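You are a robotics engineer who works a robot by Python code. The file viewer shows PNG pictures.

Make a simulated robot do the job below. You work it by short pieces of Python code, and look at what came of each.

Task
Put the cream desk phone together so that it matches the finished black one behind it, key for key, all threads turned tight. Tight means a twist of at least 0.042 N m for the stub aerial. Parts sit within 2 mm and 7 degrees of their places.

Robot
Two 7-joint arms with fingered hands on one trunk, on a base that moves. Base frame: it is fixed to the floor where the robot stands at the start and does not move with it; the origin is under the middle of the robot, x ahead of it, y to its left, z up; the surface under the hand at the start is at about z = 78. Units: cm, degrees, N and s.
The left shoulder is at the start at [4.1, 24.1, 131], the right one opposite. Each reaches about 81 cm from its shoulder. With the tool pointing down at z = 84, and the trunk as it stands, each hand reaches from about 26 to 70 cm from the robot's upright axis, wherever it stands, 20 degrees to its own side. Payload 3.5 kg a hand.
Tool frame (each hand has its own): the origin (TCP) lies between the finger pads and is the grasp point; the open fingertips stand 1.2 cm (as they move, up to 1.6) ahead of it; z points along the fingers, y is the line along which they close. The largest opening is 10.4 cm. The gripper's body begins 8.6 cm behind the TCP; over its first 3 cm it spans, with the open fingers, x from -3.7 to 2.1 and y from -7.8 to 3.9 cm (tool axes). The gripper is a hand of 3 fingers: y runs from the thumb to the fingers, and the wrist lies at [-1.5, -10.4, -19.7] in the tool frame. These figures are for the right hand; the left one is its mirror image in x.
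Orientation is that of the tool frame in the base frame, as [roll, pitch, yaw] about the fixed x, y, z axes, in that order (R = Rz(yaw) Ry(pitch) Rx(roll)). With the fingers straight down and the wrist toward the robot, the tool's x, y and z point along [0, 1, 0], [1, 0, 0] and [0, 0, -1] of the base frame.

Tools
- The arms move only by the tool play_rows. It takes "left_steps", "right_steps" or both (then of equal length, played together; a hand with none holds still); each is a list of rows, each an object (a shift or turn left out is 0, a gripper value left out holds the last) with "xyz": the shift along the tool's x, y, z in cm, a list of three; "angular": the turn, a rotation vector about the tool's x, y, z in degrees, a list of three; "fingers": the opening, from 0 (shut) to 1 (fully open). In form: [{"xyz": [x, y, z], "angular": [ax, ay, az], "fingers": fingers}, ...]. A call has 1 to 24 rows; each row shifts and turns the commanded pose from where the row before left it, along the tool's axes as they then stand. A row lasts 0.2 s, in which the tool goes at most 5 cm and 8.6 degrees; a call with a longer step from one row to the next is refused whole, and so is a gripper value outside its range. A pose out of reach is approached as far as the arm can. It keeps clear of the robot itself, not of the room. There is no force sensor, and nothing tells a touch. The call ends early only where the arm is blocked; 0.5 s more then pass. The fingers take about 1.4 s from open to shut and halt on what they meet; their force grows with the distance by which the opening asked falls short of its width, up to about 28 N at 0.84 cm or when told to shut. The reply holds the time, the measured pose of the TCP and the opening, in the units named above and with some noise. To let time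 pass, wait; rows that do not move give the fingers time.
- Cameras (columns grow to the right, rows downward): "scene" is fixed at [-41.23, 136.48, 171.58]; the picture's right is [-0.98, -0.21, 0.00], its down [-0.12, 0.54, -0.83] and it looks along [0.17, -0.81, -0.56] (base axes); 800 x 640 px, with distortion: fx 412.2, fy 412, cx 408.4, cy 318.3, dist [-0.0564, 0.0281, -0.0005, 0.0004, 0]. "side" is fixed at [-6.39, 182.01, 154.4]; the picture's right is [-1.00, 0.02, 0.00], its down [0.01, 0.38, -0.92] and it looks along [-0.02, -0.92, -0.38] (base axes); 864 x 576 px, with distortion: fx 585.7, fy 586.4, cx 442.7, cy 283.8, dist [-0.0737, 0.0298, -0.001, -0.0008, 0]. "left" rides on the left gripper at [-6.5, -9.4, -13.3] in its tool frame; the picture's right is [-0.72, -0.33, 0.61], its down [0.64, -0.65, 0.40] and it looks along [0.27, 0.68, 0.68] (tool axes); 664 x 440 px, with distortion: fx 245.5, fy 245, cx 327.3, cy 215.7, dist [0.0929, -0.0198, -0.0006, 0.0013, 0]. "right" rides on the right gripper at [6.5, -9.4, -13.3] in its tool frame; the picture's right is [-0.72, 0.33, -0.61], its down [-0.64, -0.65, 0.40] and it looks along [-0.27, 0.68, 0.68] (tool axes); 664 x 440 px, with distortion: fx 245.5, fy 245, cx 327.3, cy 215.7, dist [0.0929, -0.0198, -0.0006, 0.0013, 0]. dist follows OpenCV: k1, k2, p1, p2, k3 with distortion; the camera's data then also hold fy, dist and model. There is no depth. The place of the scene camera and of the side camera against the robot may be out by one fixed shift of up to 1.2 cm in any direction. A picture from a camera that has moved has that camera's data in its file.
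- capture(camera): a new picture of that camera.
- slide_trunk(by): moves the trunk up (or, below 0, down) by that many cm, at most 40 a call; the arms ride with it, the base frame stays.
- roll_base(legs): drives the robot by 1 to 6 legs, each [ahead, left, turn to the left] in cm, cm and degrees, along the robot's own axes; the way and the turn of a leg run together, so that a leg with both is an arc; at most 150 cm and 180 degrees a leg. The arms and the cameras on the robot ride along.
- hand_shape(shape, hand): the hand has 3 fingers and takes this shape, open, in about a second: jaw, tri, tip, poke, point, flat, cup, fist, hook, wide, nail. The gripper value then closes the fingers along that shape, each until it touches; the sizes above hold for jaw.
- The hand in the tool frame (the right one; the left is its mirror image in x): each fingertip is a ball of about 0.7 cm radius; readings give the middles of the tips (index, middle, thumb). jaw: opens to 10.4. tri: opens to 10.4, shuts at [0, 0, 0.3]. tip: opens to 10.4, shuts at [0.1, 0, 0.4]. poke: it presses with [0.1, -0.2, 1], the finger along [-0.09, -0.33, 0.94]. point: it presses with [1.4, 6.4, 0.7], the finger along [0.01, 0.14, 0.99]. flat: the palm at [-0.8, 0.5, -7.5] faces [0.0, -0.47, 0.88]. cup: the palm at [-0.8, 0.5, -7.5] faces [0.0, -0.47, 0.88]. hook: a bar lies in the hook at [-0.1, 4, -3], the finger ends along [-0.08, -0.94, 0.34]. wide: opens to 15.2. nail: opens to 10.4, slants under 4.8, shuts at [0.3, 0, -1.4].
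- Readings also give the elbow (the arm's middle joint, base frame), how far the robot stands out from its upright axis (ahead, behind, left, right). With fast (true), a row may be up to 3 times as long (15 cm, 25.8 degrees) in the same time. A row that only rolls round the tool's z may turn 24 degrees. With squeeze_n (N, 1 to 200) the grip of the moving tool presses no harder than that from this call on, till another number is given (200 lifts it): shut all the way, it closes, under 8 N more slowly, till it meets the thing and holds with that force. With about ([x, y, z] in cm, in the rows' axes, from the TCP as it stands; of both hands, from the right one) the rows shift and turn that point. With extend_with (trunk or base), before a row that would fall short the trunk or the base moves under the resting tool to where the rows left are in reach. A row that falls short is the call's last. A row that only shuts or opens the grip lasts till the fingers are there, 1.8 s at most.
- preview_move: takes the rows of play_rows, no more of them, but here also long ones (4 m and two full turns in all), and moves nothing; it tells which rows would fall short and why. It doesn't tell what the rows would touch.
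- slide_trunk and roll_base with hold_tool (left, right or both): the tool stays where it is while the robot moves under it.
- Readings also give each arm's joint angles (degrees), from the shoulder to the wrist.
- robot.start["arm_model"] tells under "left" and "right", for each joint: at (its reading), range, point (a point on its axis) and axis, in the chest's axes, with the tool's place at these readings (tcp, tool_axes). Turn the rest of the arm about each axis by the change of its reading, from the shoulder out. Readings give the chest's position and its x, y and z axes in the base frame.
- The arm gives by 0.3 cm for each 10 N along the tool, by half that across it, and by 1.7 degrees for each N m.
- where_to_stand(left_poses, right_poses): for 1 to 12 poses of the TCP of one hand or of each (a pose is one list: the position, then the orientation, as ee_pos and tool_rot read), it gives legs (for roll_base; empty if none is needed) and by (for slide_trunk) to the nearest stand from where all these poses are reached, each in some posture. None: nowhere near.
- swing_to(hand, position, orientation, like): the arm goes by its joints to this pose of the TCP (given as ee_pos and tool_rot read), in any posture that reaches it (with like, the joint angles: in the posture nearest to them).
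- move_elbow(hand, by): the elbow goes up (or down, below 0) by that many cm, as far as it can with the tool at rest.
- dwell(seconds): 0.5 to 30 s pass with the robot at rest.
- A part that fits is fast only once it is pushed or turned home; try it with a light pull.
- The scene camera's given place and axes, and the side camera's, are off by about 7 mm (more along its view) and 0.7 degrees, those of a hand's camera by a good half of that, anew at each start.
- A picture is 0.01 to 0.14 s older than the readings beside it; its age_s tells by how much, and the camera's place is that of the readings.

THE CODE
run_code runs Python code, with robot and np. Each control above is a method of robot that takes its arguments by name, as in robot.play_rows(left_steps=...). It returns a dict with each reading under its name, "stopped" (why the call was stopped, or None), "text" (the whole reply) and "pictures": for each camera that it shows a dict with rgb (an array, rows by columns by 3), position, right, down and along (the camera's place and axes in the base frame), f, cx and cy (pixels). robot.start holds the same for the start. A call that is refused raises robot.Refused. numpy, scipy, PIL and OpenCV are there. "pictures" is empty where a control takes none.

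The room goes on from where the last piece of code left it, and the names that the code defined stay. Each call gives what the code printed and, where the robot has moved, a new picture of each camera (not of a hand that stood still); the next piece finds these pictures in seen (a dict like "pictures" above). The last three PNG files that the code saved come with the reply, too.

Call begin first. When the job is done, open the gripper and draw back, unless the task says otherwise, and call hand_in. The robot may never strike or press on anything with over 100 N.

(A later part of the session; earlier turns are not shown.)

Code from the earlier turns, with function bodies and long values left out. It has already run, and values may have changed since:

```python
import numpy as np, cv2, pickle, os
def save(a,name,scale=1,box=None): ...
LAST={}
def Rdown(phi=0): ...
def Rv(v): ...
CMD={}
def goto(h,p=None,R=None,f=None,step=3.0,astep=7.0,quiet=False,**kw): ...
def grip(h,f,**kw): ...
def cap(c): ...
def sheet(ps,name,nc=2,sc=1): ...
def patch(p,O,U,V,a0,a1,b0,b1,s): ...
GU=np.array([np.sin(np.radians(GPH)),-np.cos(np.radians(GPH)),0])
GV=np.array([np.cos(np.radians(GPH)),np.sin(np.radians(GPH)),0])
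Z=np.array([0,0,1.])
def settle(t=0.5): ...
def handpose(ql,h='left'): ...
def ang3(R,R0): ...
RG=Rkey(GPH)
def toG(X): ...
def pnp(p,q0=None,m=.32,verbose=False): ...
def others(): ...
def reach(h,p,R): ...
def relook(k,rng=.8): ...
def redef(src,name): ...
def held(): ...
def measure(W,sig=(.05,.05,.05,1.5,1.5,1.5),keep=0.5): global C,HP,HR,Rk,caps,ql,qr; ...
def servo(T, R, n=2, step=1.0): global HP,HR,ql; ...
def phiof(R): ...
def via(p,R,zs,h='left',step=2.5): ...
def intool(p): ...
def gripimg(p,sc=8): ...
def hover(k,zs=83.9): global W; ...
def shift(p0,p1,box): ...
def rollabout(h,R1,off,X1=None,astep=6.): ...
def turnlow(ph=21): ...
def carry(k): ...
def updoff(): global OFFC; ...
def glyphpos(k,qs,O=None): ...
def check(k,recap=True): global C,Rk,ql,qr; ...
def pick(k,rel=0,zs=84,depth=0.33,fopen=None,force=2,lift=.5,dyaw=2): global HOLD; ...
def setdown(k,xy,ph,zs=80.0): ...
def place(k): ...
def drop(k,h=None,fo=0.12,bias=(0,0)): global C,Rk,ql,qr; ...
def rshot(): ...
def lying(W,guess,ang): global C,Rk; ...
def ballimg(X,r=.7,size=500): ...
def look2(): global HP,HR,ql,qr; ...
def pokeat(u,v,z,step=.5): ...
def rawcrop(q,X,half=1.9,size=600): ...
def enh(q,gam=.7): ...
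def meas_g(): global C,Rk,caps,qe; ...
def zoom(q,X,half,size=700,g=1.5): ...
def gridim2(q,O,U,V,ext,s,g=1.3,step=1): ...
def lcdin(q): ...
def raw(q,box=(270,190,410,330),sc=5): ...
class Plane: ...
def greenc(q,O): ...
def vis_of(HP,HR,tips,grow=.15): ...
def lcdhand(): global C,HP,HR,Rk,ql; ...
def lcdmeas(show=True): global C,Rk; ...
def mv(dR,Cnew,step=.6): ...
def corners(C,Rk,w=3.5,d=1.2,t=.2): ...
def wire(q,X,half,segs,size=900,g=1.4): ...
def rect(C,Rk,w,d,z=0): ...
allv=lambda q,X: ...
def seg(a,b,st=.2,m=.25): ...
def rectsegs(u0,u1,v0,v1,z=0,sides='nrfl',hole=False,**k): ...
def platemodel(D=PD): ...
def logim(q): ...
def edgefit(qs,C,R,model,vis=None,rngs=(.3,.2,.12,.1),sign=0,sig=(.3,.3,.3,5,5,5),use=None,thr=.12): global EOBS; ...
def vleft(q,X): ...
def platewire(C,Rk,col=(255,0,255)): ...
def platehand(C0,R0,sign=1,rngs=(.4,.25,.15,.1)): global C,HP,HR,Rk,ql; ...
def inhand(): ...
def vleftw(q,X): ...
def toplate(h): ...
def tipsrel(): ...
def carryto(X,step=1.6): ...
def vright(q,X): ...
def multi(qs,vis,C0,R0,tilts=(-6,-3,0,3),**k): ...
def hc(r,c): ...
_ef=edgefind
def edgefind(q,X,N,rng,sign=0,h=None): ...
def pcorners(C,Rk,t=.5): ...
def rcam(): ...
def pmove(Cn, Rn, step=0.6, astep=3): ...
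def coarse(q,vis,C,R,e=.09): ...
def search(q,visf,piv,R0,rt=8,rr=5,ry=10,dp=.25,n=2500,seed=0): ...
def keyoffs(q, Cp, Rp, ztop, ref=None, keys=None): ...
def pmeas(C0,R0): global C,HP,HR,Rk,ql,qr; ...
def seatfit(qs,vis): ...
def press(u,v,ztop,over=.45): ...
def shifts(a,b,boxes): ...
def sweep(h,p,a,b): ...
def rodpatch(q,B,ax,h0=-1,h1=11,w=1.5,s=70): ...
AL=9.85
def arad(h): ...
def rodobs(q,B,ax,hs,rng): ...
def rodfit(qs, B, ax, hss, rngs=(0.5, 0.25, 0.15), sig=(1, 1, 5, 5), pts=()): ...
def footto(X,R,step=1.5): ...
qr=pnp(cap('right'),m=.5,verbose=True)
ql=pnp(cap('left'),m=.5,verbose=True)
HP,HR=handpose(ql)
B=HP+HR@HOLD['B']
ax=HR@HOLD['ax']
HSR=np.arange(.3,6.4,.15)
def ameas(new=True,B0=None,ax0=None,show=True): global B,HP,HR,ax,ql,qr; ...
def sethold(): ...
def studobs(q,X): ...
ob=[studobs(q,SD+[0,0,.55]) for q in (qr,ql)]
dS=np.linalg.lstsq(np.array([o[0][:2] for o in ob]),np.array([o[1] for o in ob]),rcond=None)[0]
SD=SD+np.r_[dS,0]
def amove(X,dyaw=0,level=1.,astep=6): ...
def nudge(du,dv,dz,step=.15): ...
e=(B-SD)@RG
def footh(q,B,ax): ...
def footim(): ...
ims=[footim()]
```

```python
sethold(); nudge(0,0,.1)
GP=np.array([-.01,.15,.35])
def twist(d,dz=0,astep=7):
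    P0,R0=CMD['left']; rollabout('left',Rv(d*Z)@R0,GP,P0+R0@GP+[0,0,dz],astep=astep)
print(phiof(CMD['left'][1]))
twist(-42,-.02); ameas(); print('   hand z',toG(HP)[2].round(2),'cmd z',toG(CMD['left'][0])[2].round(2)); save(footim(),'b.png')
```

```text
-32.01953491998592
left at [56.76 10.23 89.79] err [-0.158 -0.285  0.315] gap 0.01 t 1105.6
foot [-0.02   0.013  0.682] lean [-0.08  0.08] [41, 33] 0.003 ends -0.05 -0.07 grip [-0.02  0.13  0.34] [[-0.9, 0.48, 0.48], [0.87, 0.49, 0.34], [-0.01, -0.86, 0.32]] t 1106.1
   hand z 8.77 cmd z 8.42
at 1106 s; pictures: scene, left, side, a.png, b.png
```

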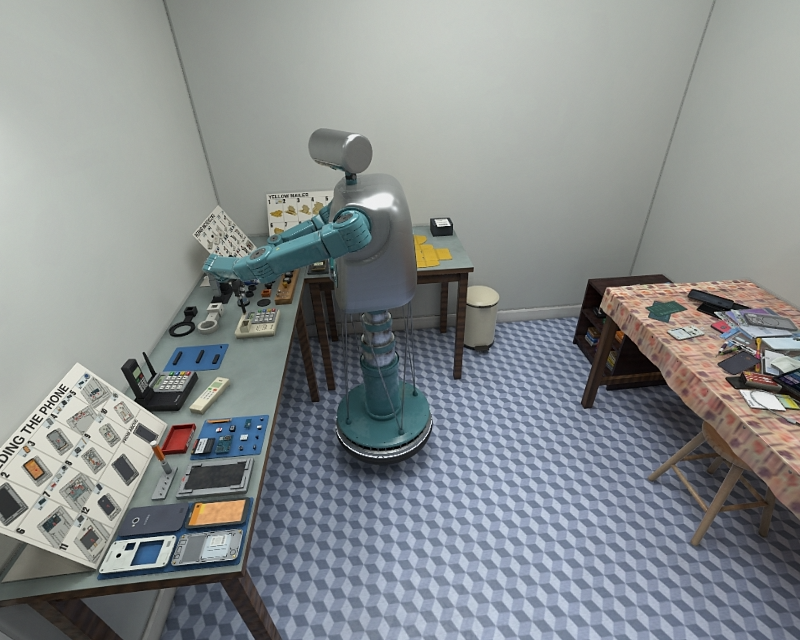

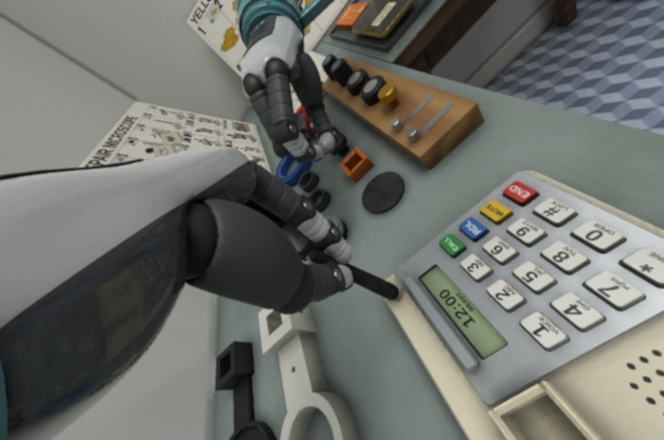

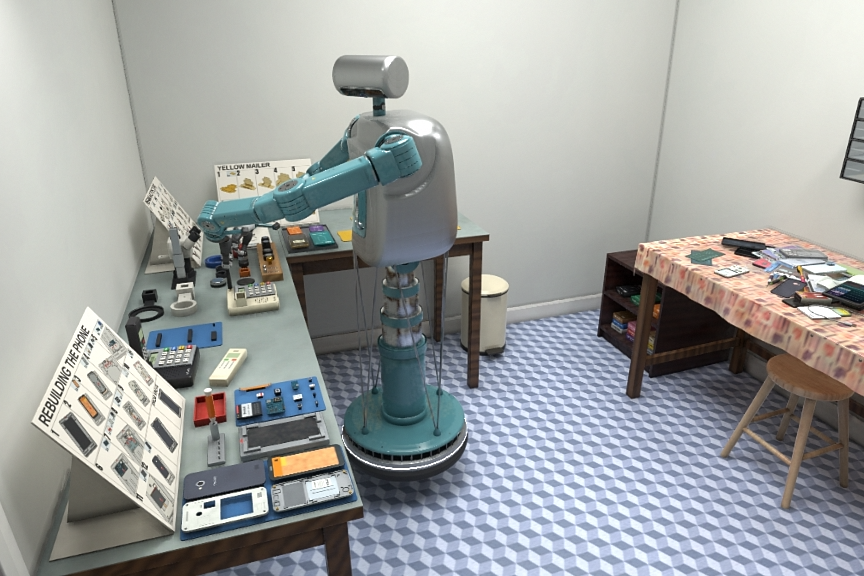

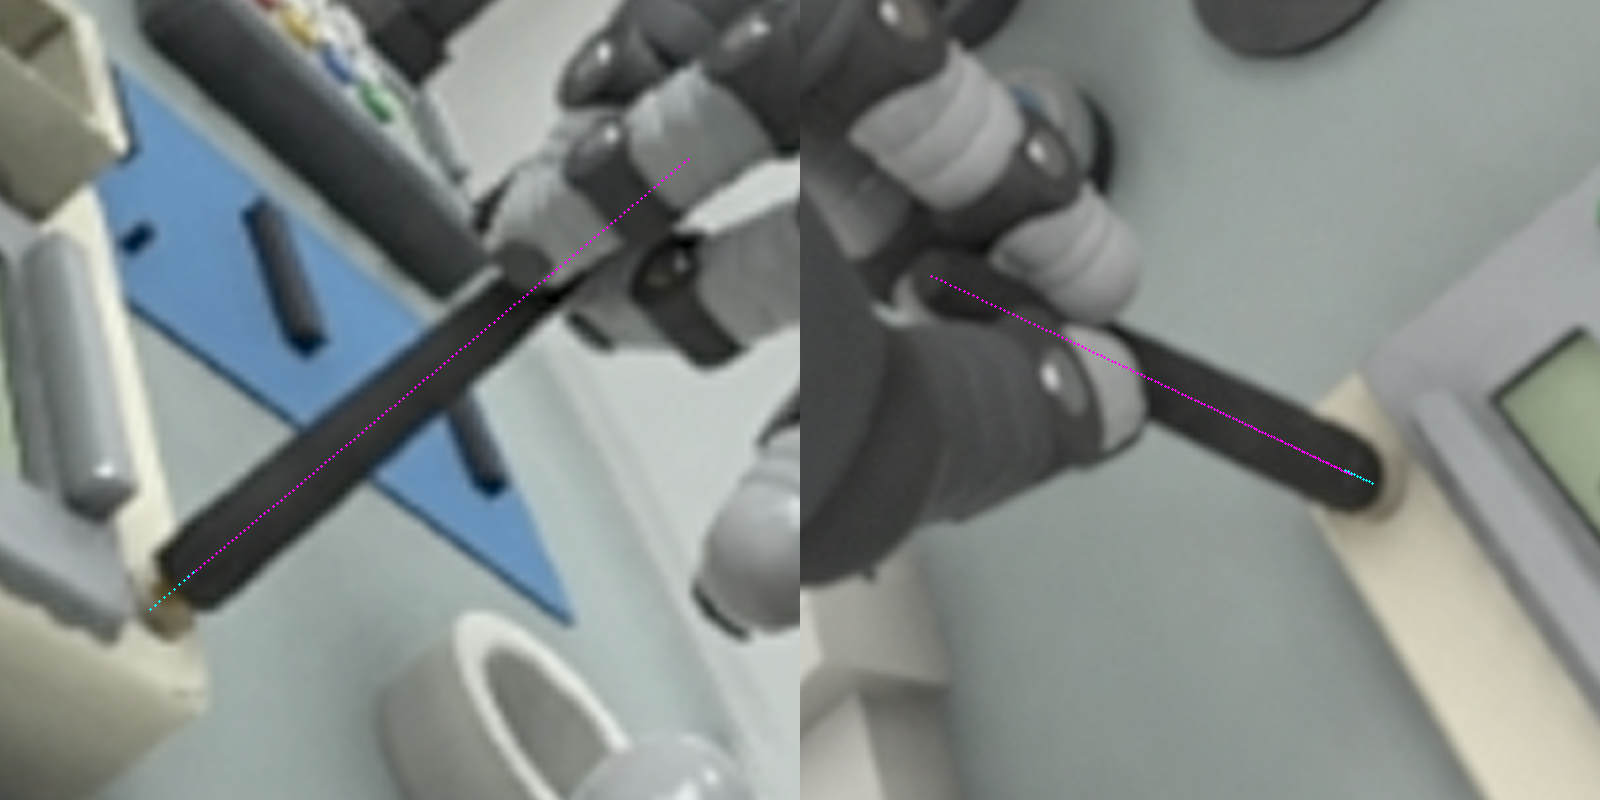

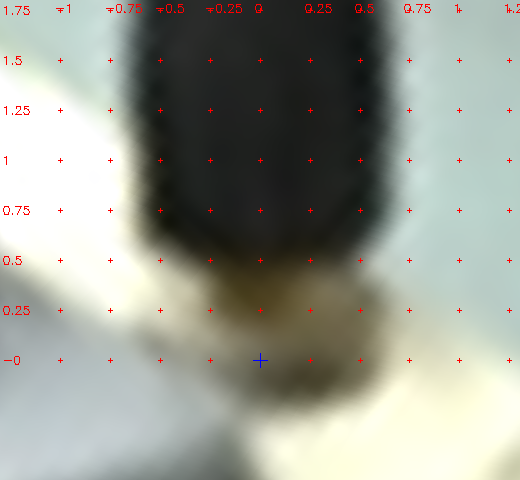

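```python
nudge(0,0,.18); grip('left',.16); 
ameas(B0=B,ax0=ax,show=False)
assert np.abs(np.degrees(ax@RG)[:2]).max()<1.5
OG=HP+HR@GP-(CMD['left'][0]+CMD['left'][1]@GP); print('offset',OG)
def around(yaw,h,astep=8):
    # open fingers round the aerial, at height h over the base's top
    rollabout('left',Rdown(yaw),GP,SD+[0,0,h]-OG,astep=astep)
around(-20,8.2); around(38,8.2); ameas(B0=B,ax0=ax); print(HP+HR@GP-(CMD['left'][0]+CMD['left'][1]@GP))
```

```text
foot [-0.02   0.016  0.705] lean [-0.1   0.08] [41, 33] 0.003 ends -0.47 0.02 grip [0.01 0.09 0.34] [[-0.85, 1.56, 0.39], [0.87, 1.57, 0.4], [-0.06, -1.67, 0.32]] t 1108.1
offset [-0.139 -0.327  0.189]
left at [56.67 10.17 89.6 ] err [-0.149 -0.265  0.188] gap 1.8 t 1110.0
left at [56.61  9.96 89.71] err [-0.222 -0.33   0.298] gap 1.8 t 1112.0
foot [-0.731  0.557  0.383] lean [-0.68  0.46] [40, 24] 0.007 ends -0.07 -0.32 grip [0.46 1.04 0.35] [[-0.85, 1.56, 0.39], [0.9, 1.49, 0.42], [-0.06, -1.67, 0.32]] t 1112.5
[-0.223 -0.264  0.253]
at 1113 s; pictures: scene, left, side, a.png
```

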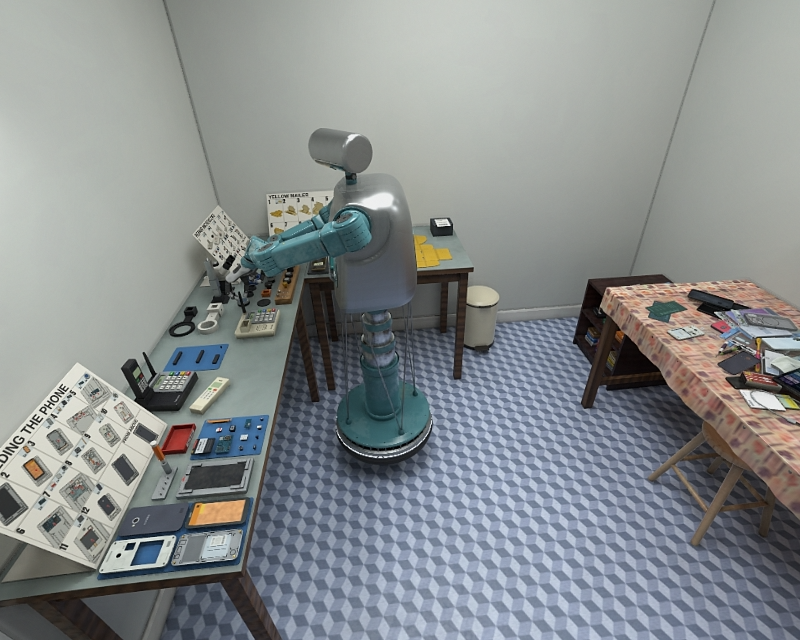

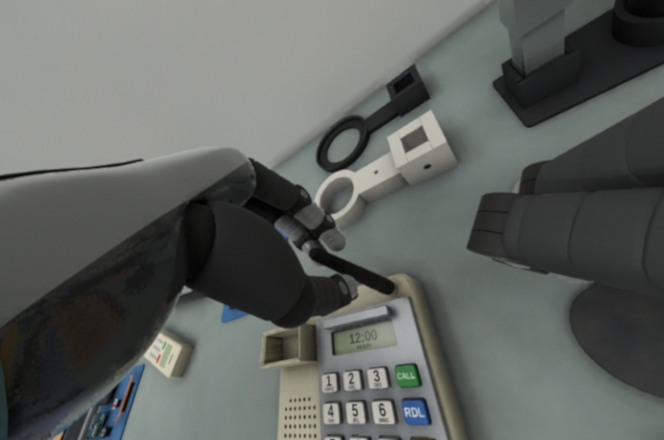

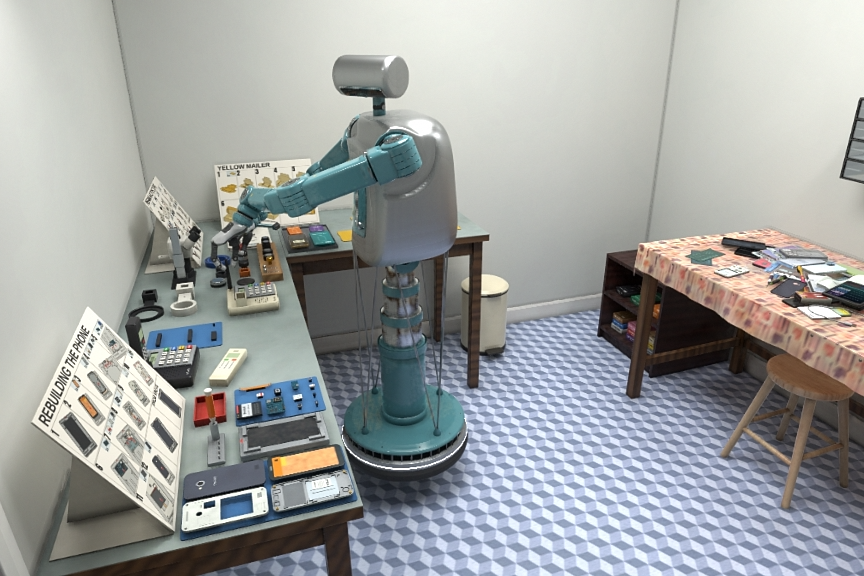

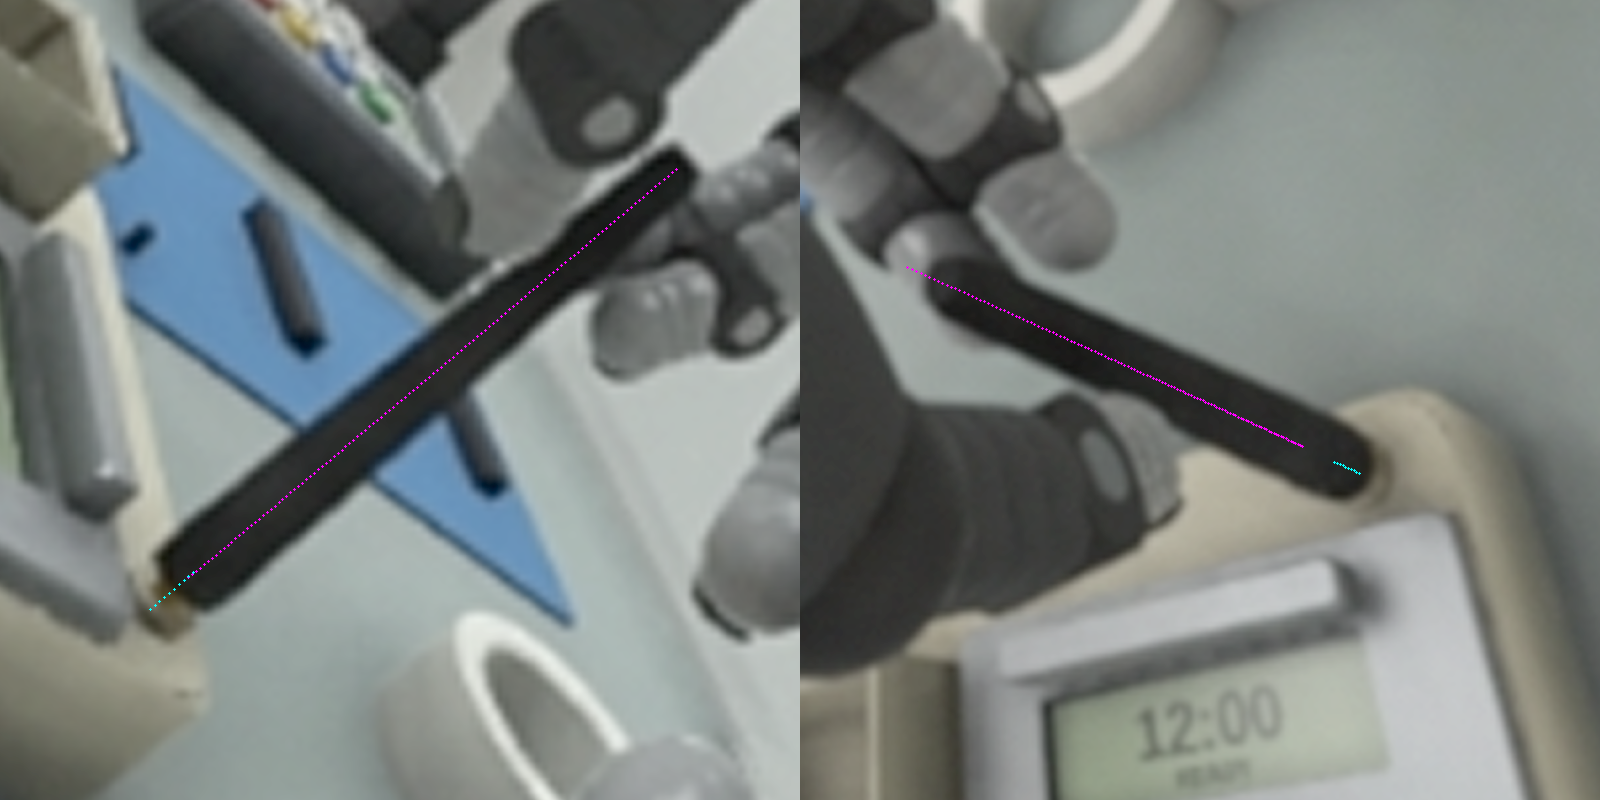

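```python
QR1=qr; FZ=.69
def foot(new=True):
    global qr,FZ
    if new: qr=pnp(cap('right'),m=.5)
    for i in range(2): FZ+=footh(qr,SD+[0,0,FZ],Z.astype(float))[1]
    Y,n,ok,w=rodobs(qr,SD+[0,0,FZ],Z.astype(float),HSR,.25); o=((Y-SD)*n).sum(1)
    print('foot z',round(FZ,3),'side',np.round(np.polyfit(HSR[ok],o[ok],1)*[57.3,1],3),'t',LAST['t']); return footim()
ims=[foot(False)]
OG=np.array([-.19,-.29,.22])
def stroke(force=5,a=38,b=-72,h=8.2,dz=-.08):
    around(a,h); grip('left',0.,squeeze_n=force); settle(); t0=np.array(LAST['left_fingertips'])
    twist(b-a,dz); settle(); t1=np.array(LAST['left_fingertips']); print(t0.tolist(),'->',t1.tolist())
    grip('left',.16); return foot()
for i in range(2): ims.append(stroke())
sheet(ims,'a.png',3)
```

```text
foot z 0.718 side [0.045 0.   ] t 1112.5
left at [56.7  10.01 89.67] err [-0.182 -0.242  0.289] gap 1.8 t 1113.0
left at [56.74 10.11 89.61] err [-0.23  -0.372  0.309] gap 0.07 t 1118.7
[[-0.91, 0.7, 0.45], [0.96, 0.69, 0.33], [-0.1, -0.9, 0.3]] -> [[-0.87, 0.51, 0.39], [0.93, 0.55, 0.41], [-0.09, -0.92, 0.3]]
foot z 0.683 side [ 0.012 -0.003] t 1120.2
left at [56.75  9.94 89.6 ] err [-0.132 -0.312  0.219] gap 1.8 t 1123.4
left at [56.65 10.29 89.64] err [-0.32  -0.192  0.339] gap 0.13 t 1128.8
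[[-0.93, 0.76, 0.38], [0.86, 0.64, 0.45], [-0.05, -0.81, 0.32]] -> [[-0.93, 0.76, 0.38], [0.91, 0.65, 0.4], [-0.05, -0.81, 0.32]]
foot z 0.644 side [-0.034  0.003] t 1130.6
at 1131 s; pictures: scene, left, side, a.png
```

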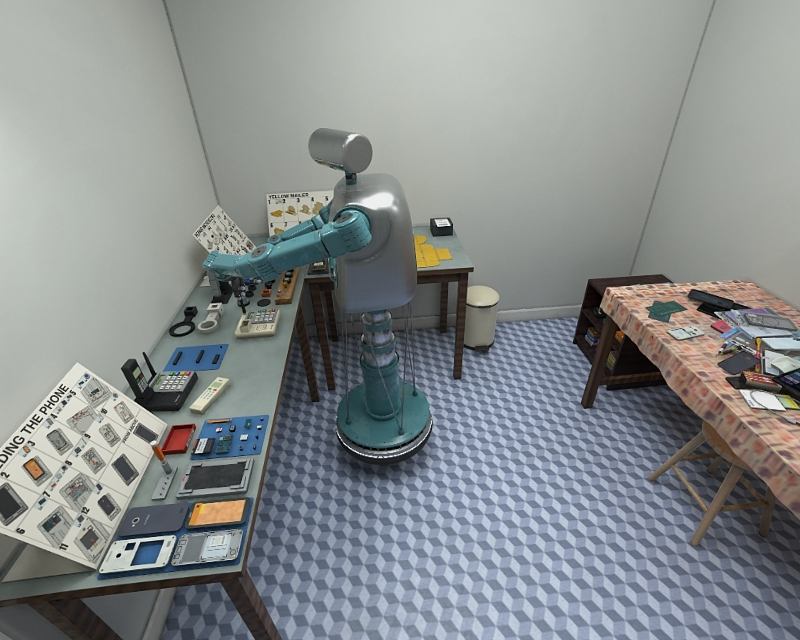

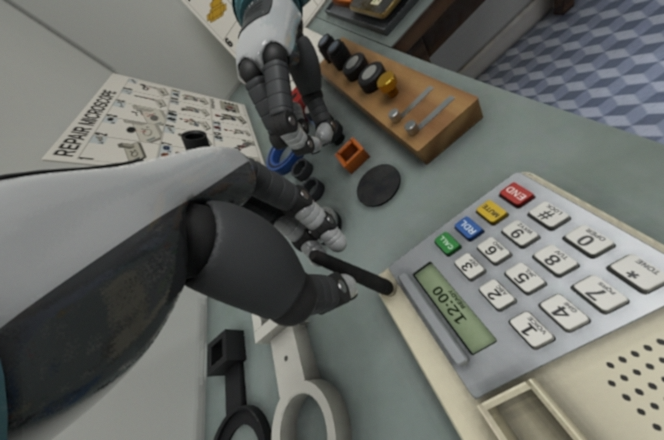

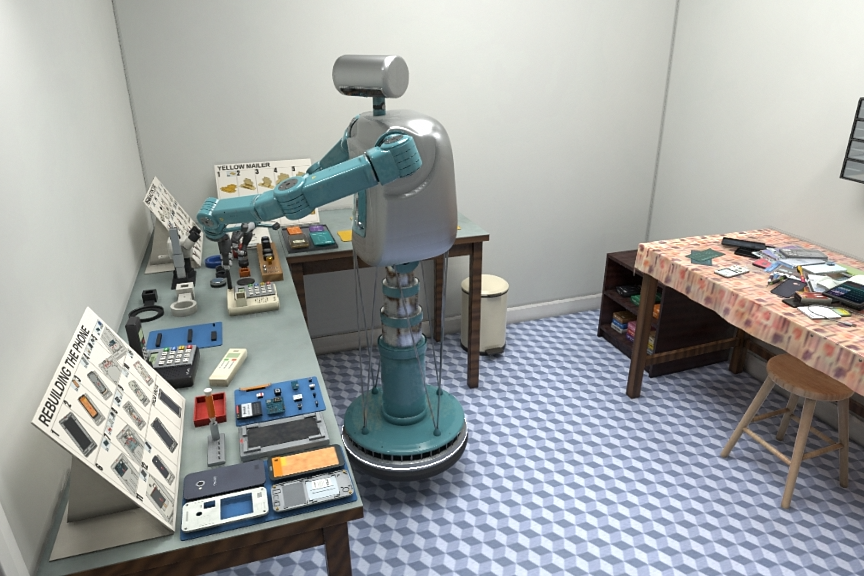

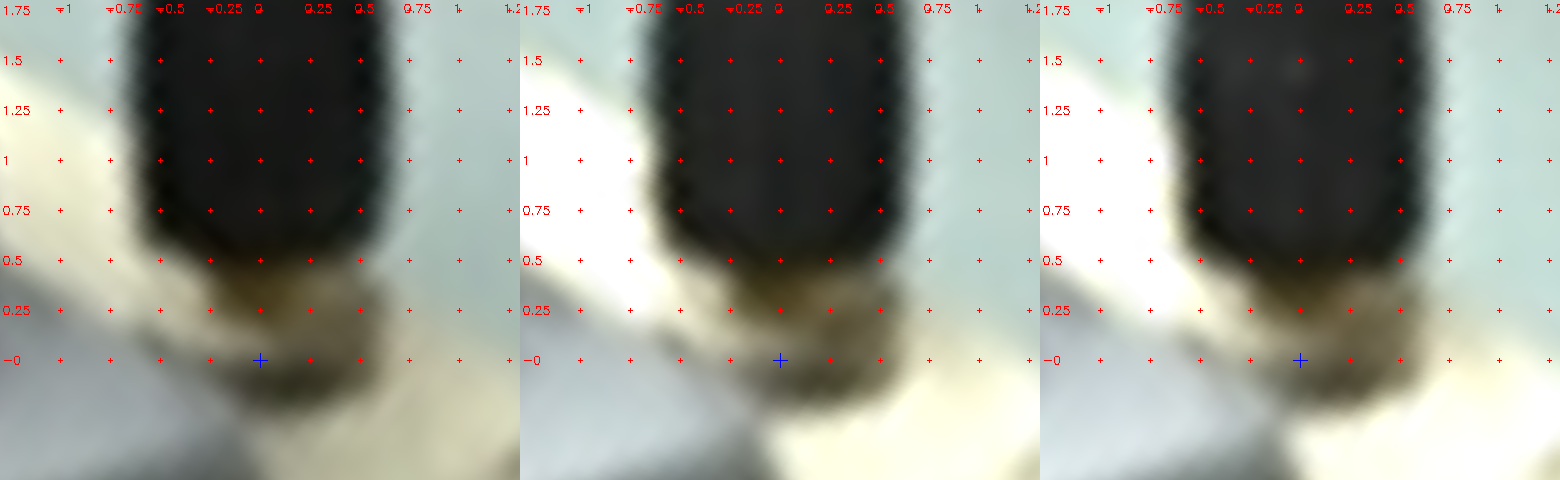

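```python
import io,contextlib
def qstroke(**k):
    buf=io.StringIO()
    with contextlib.redirect_stdout(buf): im=stroke(**k)
    L=buf.getvalue().strip().split('\n'); print(' | '.join(l for l in L if not l.startswith('left at')), (qr['position']-QR1['position']).round(2)); return im
ims=[qstroke(dz=-.05) for i in range(6)]
sheet(ims,'a.png',3)
```

```text
[[-0.9, 0.72, 0.39], [0.76, 0.73, 0.46], [-0.02, -0.8, 0.33]] -> [[-1.08, 0.72, 0.45], [0.86, 0.62, 0.38], [0.09, -0.69, 0.28]] | foot z 0.615 side [-0.001 -0.   ] t 1141.9 [ 0.  0. -0.]
[[-0.78, 0.9, 0.43], [0.92, 0.5, 0.39], [0.04, -0.8, 0.38]] -> [[-0.94, 0.74, 0.31], [0.92, 0.5, 0.39], [0.04, -0.64, 0.27]] | foot z 0.575 side [-0.083  0.004] t 1152.4 [-0.07  0.   -0.01]
[[-0.91, 0.63, 0.34], [0.88, 0.57, 0.41], [0.02, -1.01, 0.25]] -> [[-0.9, 0.6, 0.47], [0.86, 0.55, 0.25], [0.01, -0.84, 0.23]] | foot z 0.565 side [-0.057  0.002] t 1163.8 [-0.06  0.01 -0.01]
[[-0.8, 0.66, 0.58], [0.96, 0.62, 0.24], [0.01, -0.93, 0.35]] -> [[-0.91, 0.48, 0.39], [0.94, 0.57, 0.28], [-0.03, -0.61, 0.21]] | foot z 0.503 side [-0.047  0.025] t 1173.9 [ 0.15  0.03 -0.01]
[[-0.84, 0.92, 0.37], [0.95, 0.59, 0.25], [0.07, -0.91, 0.27]] -> [[-0.88, 0.92, 0.46], [0.88, 0.39, 0.16], [0.03, -0.74, 0.3]] | foot z 0.46 side [-0.053  0.009] t 1184.5 [ 0.02  0.01 -0.02]
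[[-0.93, 0.83, 0.53], [0.93, 0.37, 0.19], [0.02, -0.93, 0.35]] -> [[-0.96, 0.93, 0.44], [0.9, 0.53, 0.25], [0.16, -0.57, 0.31]] | foot z 0.235 side [-0.074  0.006] t 1194.7 [-0.04 -0.02 -0.02]
at 1195 s; pictures: scene, side, a.png
```

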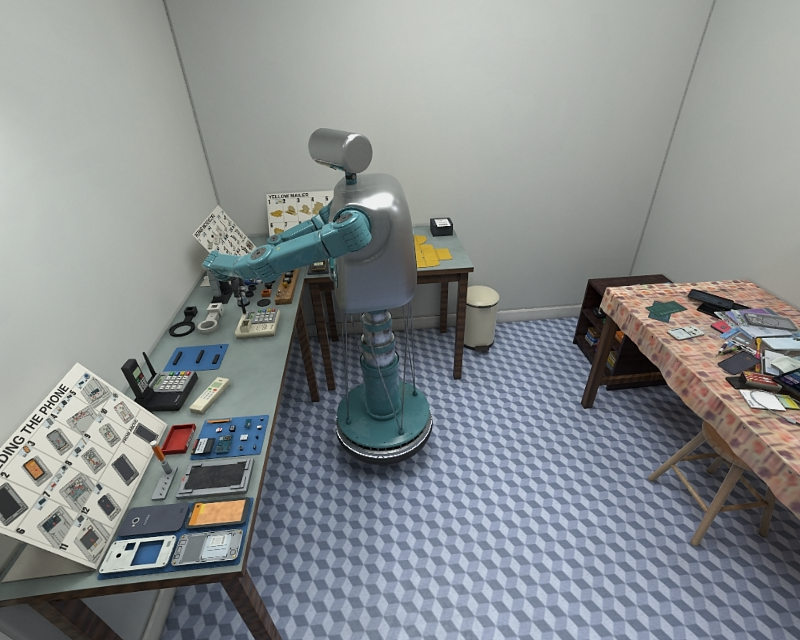

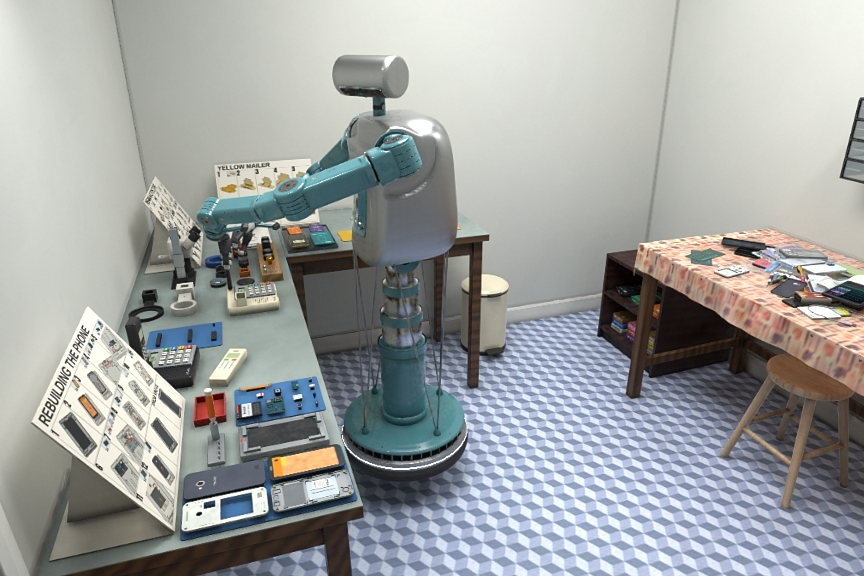

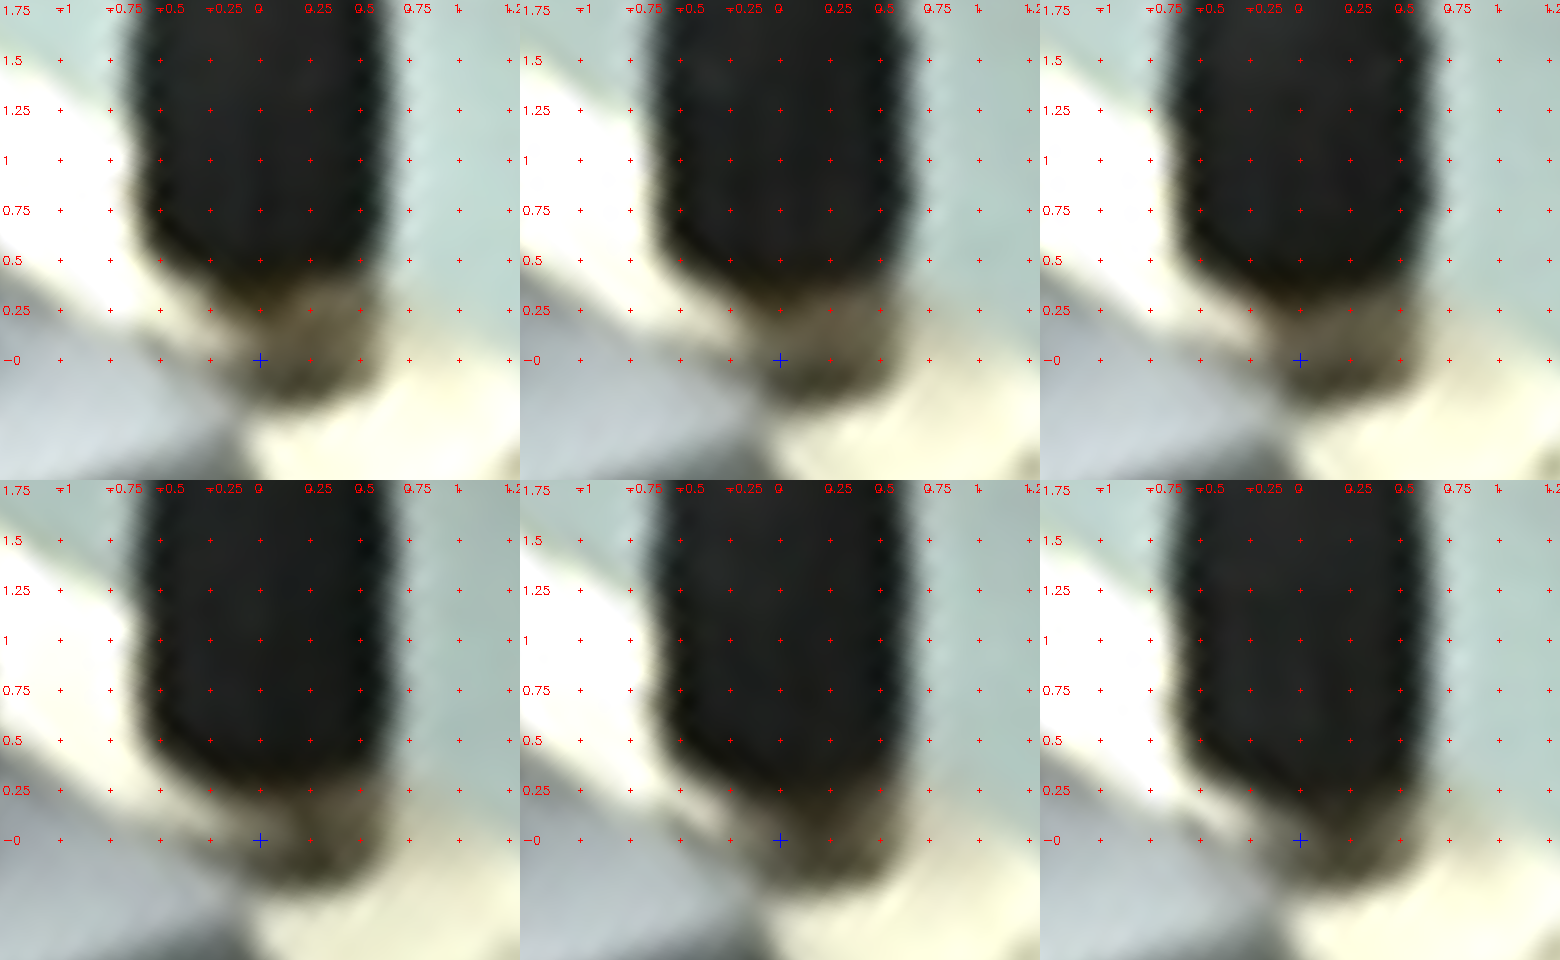

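```python
def tiph(q,z0):
    X=SD+[0,0,z0+AL]; d=X-q['position']; n=np.cross(d,Z); n/=np.linalg.norm(n)
    im=patch(q,X,n,Z,-.2,.12,-.6,.6,100)[0].astype(np.float32).mean((1,2))[::-1]
    lo,hi=im[:25].mean(),im[-25:].mean(); return z0-.6+np.clip((hi-im)/(hi-lo),-.1,1.1).sum()/100
TREF=tiph(QR1,.72)-.718
def tip(n=3):
    global FZ,qr
    zs=[]
    for i in range(n):
        p=cap('right'); q=dict(QR1); q['rgb']=p['rgb']; zs.append(tiph(q,FZ+.02)-TREF)
    qr=pnp(p,m=.5); z2=tiph(qr,FZ+.02)-TREF
    FZ=float(np.mean(zs)); print('foot from tip',np.round(zs,3),'with pnp',round(z2,3),'t',LAST['t']); return q
FZ=.43
around(38,8.0); settle(); q=tip(); ql=pnp(cap('left'),m=.5); HP,HR=handpose(ql); print('axis in hand',(HR.T@(SD+[0,0,8]-HP)).round(2))
X=SD+[0,0,10]; n=np.cross(X-q['position'],Z); n/=np.linalg.norm(n)
sheet([gridim2(a,X,n,Z,(-1.3,1.3,-1.2,1.4),200,g=1.4,step=.25) for a in (QR1,q)],'a.png',2)
```

```text
left at [56.44 10.32 89.59] err [-0.442  0.068  0.409] gap 1.61 t 1198.0
foot from tip [0.517 0.518 0.517] with pnp 0.522 t 1198.5
axis in hand [-0.4   0.11  0.61]
at 1199 s; pictures: scene, left, side, a.png
```

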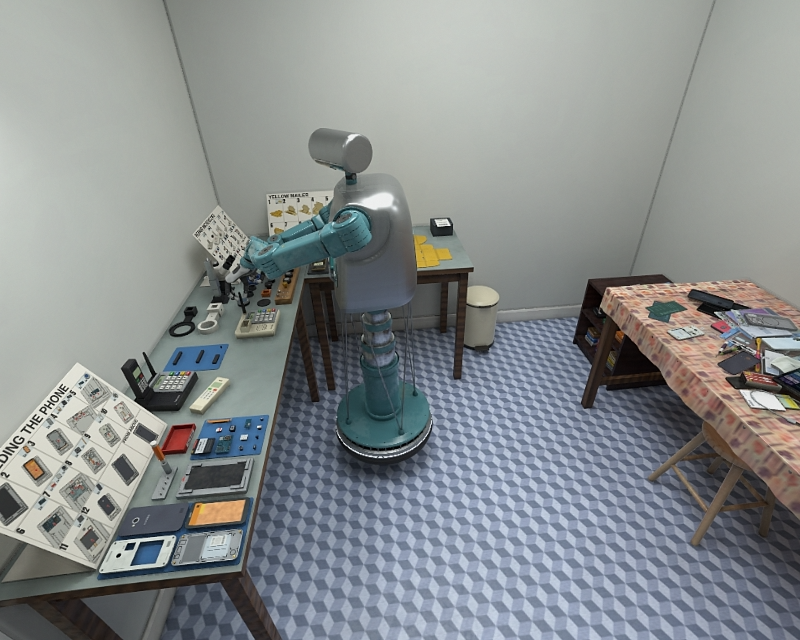

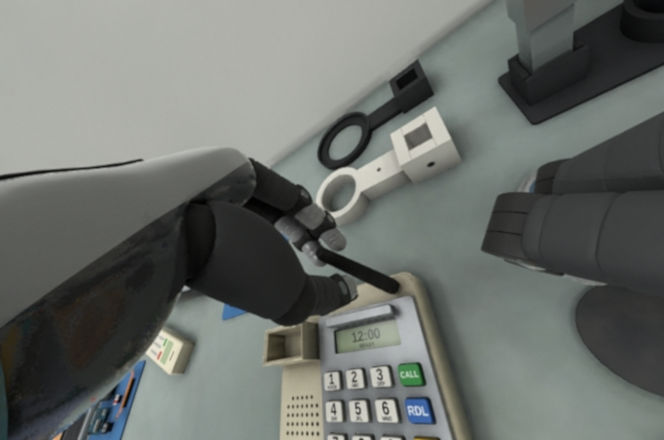

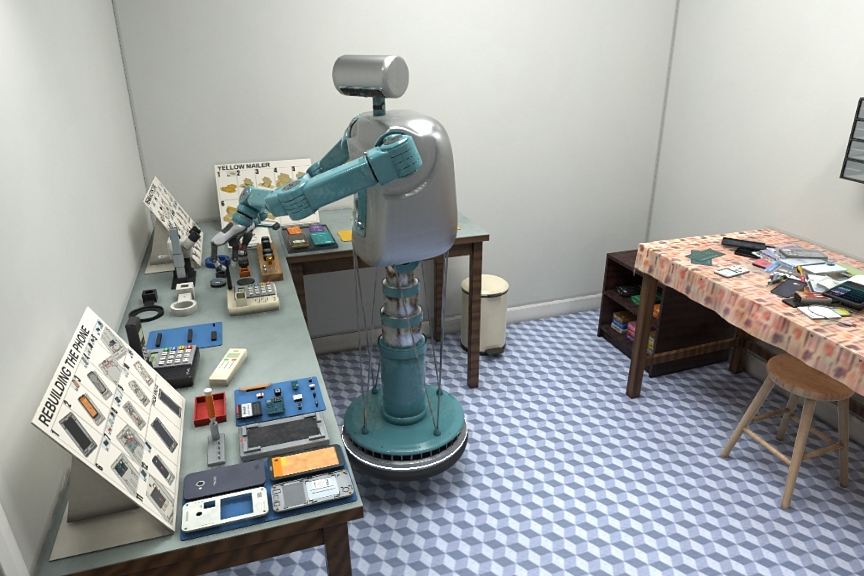

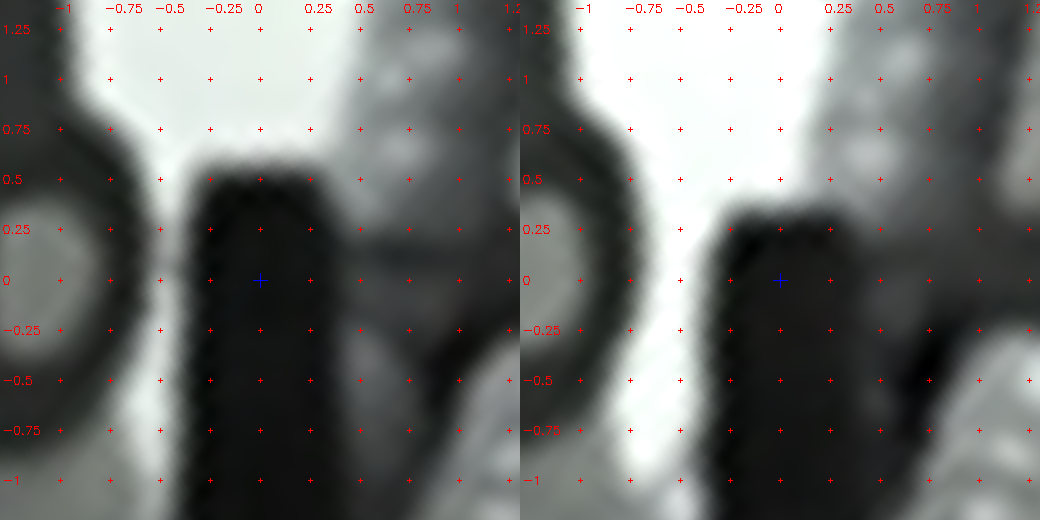

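```python
def recentre(h=8.0,yaw=38):
    global OG,ql,HP,HR
    for i in range(3):
        ql=pnp(cap('left'),m=.6); HP,HR=handpose(ql); e=HP+HR@GP-(SD+[0,0,h])
        if np.abs(e).max()<.09 and i: break
        OG=OG+.8*e; goto('left',SD+[0,0,h]-OG-Rdown(yaw)@GP,Rdown(yaw),quiet=True); settle()
    print('  centred',e.round(2),'OG',OG.round(2),'rot',ang3(HR,Rdown(yaw)).round(1),ql['nlm'])
recentre(); q=tip()
def stroke(force=5,a=38,b=-72,h=8.0,dz=-.04,astep=7):
    grip('left',0.,squeeze_n=force); settle(); t0=np.array(LAST['left_fingertips']); g0=LAST['left_finger_gap']
    twist(b-a,dz,astep); settle(); t1=np.array(LAST['left_fingertips']); print('  ',t0.tolist(),g0,'->',t1.tolist(),LAST['left_finger_gap'])
    grip('left',.17); around(a,h); settle(); recentre(h,a); return tip()
def qstroke(**k):
    buf=io.StringIO()
    with contextlib.redirect_stdout(buf): q=stroke(**k)
    print('\n'.join(l for l in buf.getvalue().rstrip().split('\n') if not l.startswith('left at'))); return q
qs=[q]+[qstroke() for i in range(3)]
def both(a): return np.vstack([gridim2(a,X,n,Z,(-1.1,1.1,-.4,1.),180,g=1.2,step=.25),gridim2(a,SD,n,Z,(-1.1,1.1,-.5,2.5),180,g=2.2,step=.25)])
sheet([both(a) for a in qs],'a.png',4)
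```

```text
centred [-0.04  0.05  0.06] OG [-0.35 -0.03  0.43] rot [0.1 0.4 0.3] 10
foot from tip [0.511 0.508 0.507] with pnp 0.511 t 1199.5
   [[-0.89, 0.7, 0.41], [0.83, 0.68, 0.4], [0.01, -0.98, 0.24]] 0.0 -> [[-0.95, 0.86, 0.51], [0.77, 0.45, 0.27], [-0.03, -0.78, 0.26]] 0.0
  centred [-0.03  0.07  0.02] OG [-0.39  0.01  0.45] rot [0.1 0.2 0.3] 10
foot from tip [0.48  0.48  0.481] with pnp 0.485 t 1211.2
   [[-0.91, 0.68, 0.39], [0.82, 0.61, 0.42], [-0.03, -0.93, 0.32]] 0.0 -> [[-0.9, 0.86, 0.5], [0.8, 0.46, 0.29], [-0.11, -0.77, 0.26]] 0.0
  centred [0.03 0.01 0.02] OG [-0.38  0.1   0.47] rot [0.1 0.2 0.4] 10
foot from tip [0.46  0.462 0.462] with pnp 0.464 t 1223.1
   [[-0.86, 0.59, 0.43], [0.83, 0.47, 0.4], [-0.04, -0.99, 0.3]] 0.18 -> [[-0.8, 0.73, 0.49], [0.85, 0.34, 0.4], [-0.17, -0.89, 0.32]] 0.01
  centred [-0.01  0.04 -0.01] OG [-0.39  0.13  0.46] rot [-0.1  0.1  0.3] 10
foot from tip [0.435 0.436 0.436] with pnp 0.441 t 1234.9
at 1235 s; pictures: scene, left, side, a.png
```

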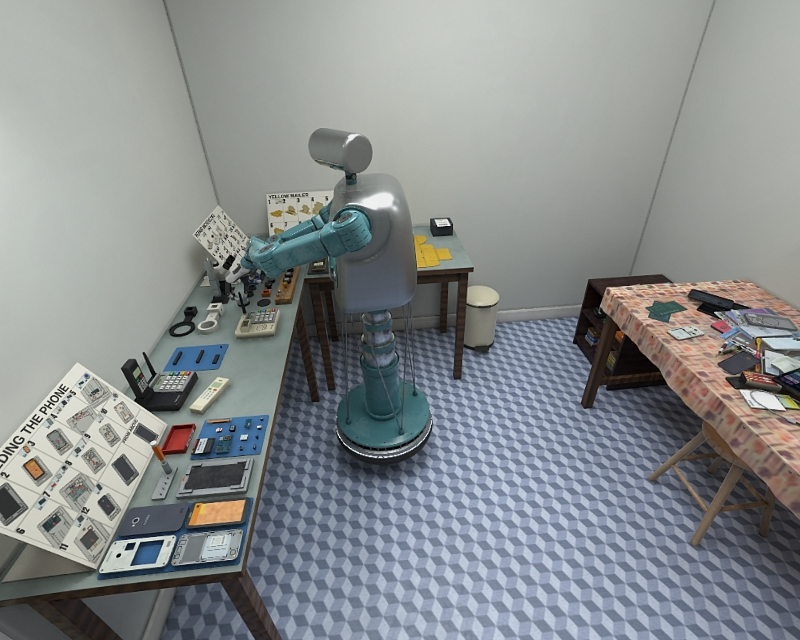

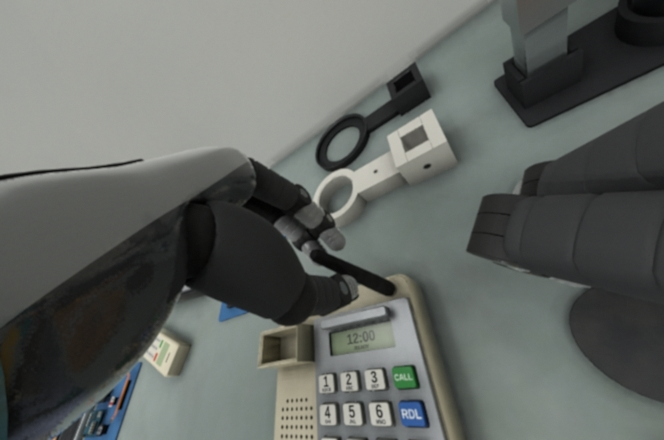

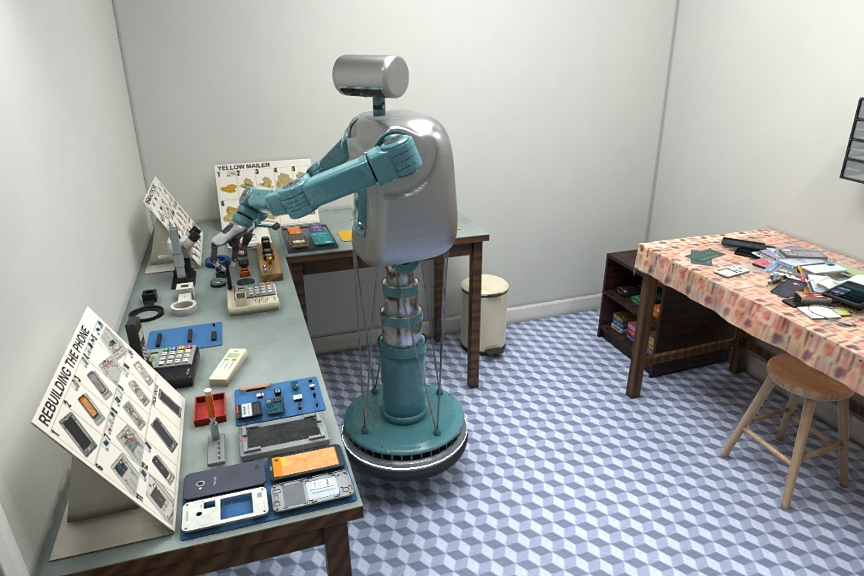

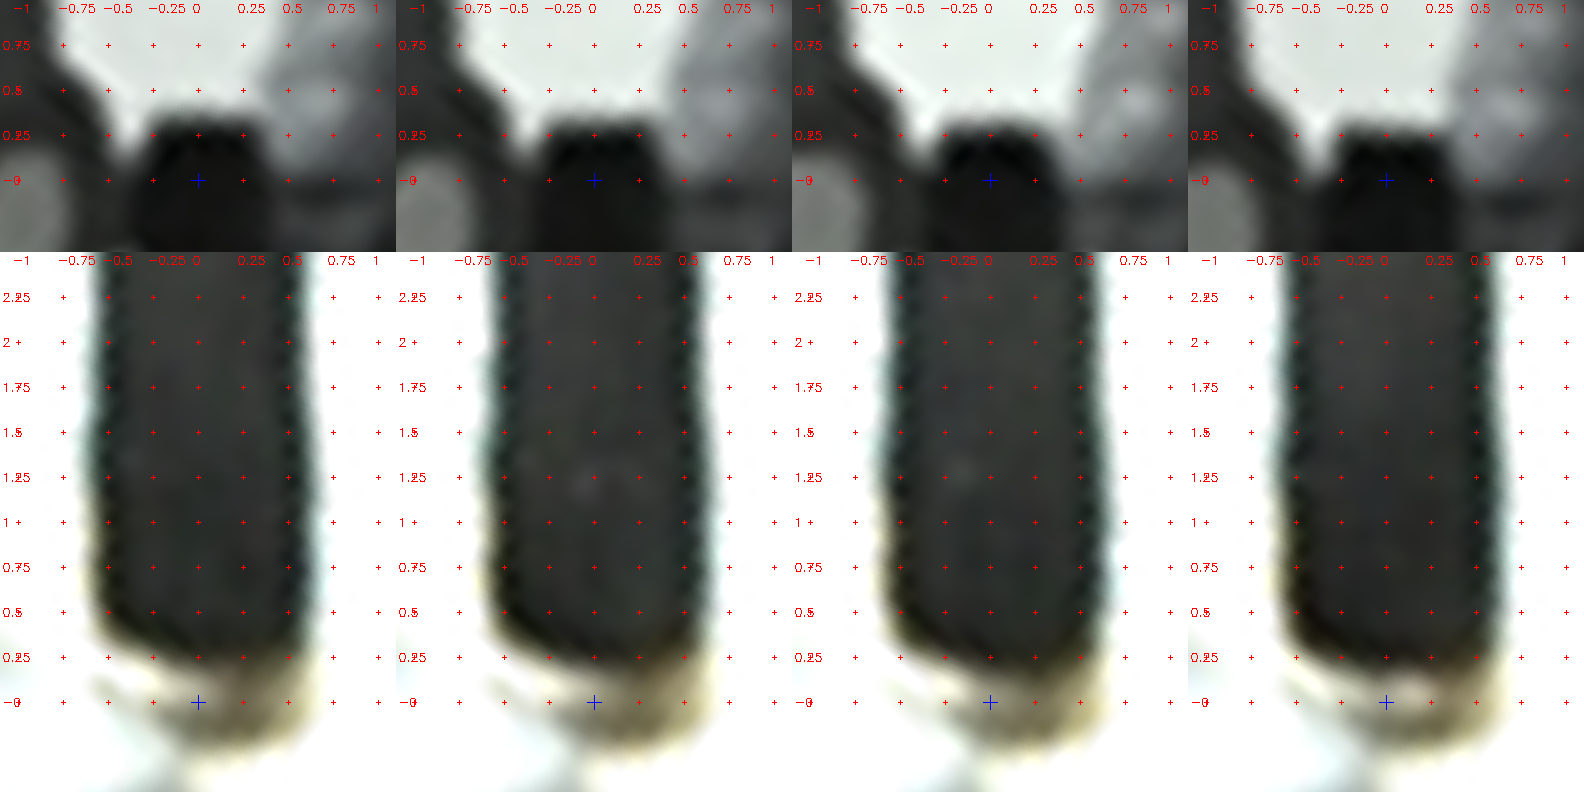

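```python
qs=[]; ZL=[FZ]
for i in range(8):
    qs.append(qstroke()); ZL.append(FZ)
    if ZL[-2]-ZL[-1]<.008: break
print(np.round(ZL,3))
sheet([both(a) for a in qs[-4:]],'a.png',4)
```

```text
[[-0.88, 0.76, 0.38], [0.87, 0.46, 0.29], [0.07, -0.88, 0.26]] 0.2 -> [[-0.88, 0.76, 0.38], [0.91, 0.41, 0.3], [-0.08, -0.9, 0.29]] 0.13
  centred [ 0.07 -0.06  0.06] OG [-0.43  0.16  0.5 ] rot [-0.2  0.4  0.1] 10
foot from tip [0.405 0.404 0.407] with pnp 0.412 t 1247.3
   [[-0.9, 0.38, 0.39], [0.79, 0.7, 0.39], [-0.03, -0.93, 0.25]] 0.0 -> [[-0.9, 0.38, 0.39], [0.79, 0.7, 0.39], [-0.09, -0.9, 0.28]] 0.0
  centred [ 0.06 -0.04 -0.03] OG [-0.48  0.19  0.48] rot [0.2 0.2 0.1] 10
foot from tip [0.38  0.382 0.382] with pnp 0.388 t 1259.2
   [[-0.87, 0.83, 0.38], [0.89, 0.67, 0.38], [0.0, -0.86, 0.31]] 0.01 -> [[-0.81, 0.68, 0.4], [0.95, 0.44, 0.34], [-0.3, -0.82, 0.31]] 0.01
  centred [-0.03  0.03 -0.04] OG [-0.51  0.23  0.51] rot [-0.   0.6  0.4] 10
foot from tip [0.36  0.361 0.359] with pnp 0.359 t 1271.4
   [[-0.87, 0.65, 0.39], [0.9, 0.76, 0.35], [0.0, -0.84, 0.32]] 0.07 -> [[-0.85, 0.58, 0.41], [0.89, 0.38, 0.3], [-0.28, -0.78, 0.31]] 0.02
few landmarks left ['kRDL', 'kCALL']
  centred [ 0.3  -0.33 -0.35] OG [-0.27  0.11  0.24] rot [-0.   0.4 -0. ] 2
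foot from tip [0.353 0.351 0.352] with pnp 0.403 t 1284.9
[0.436 0.405 0.381 0.36  0.352]
at 1285 s; pictures: scene, side, a.png
```

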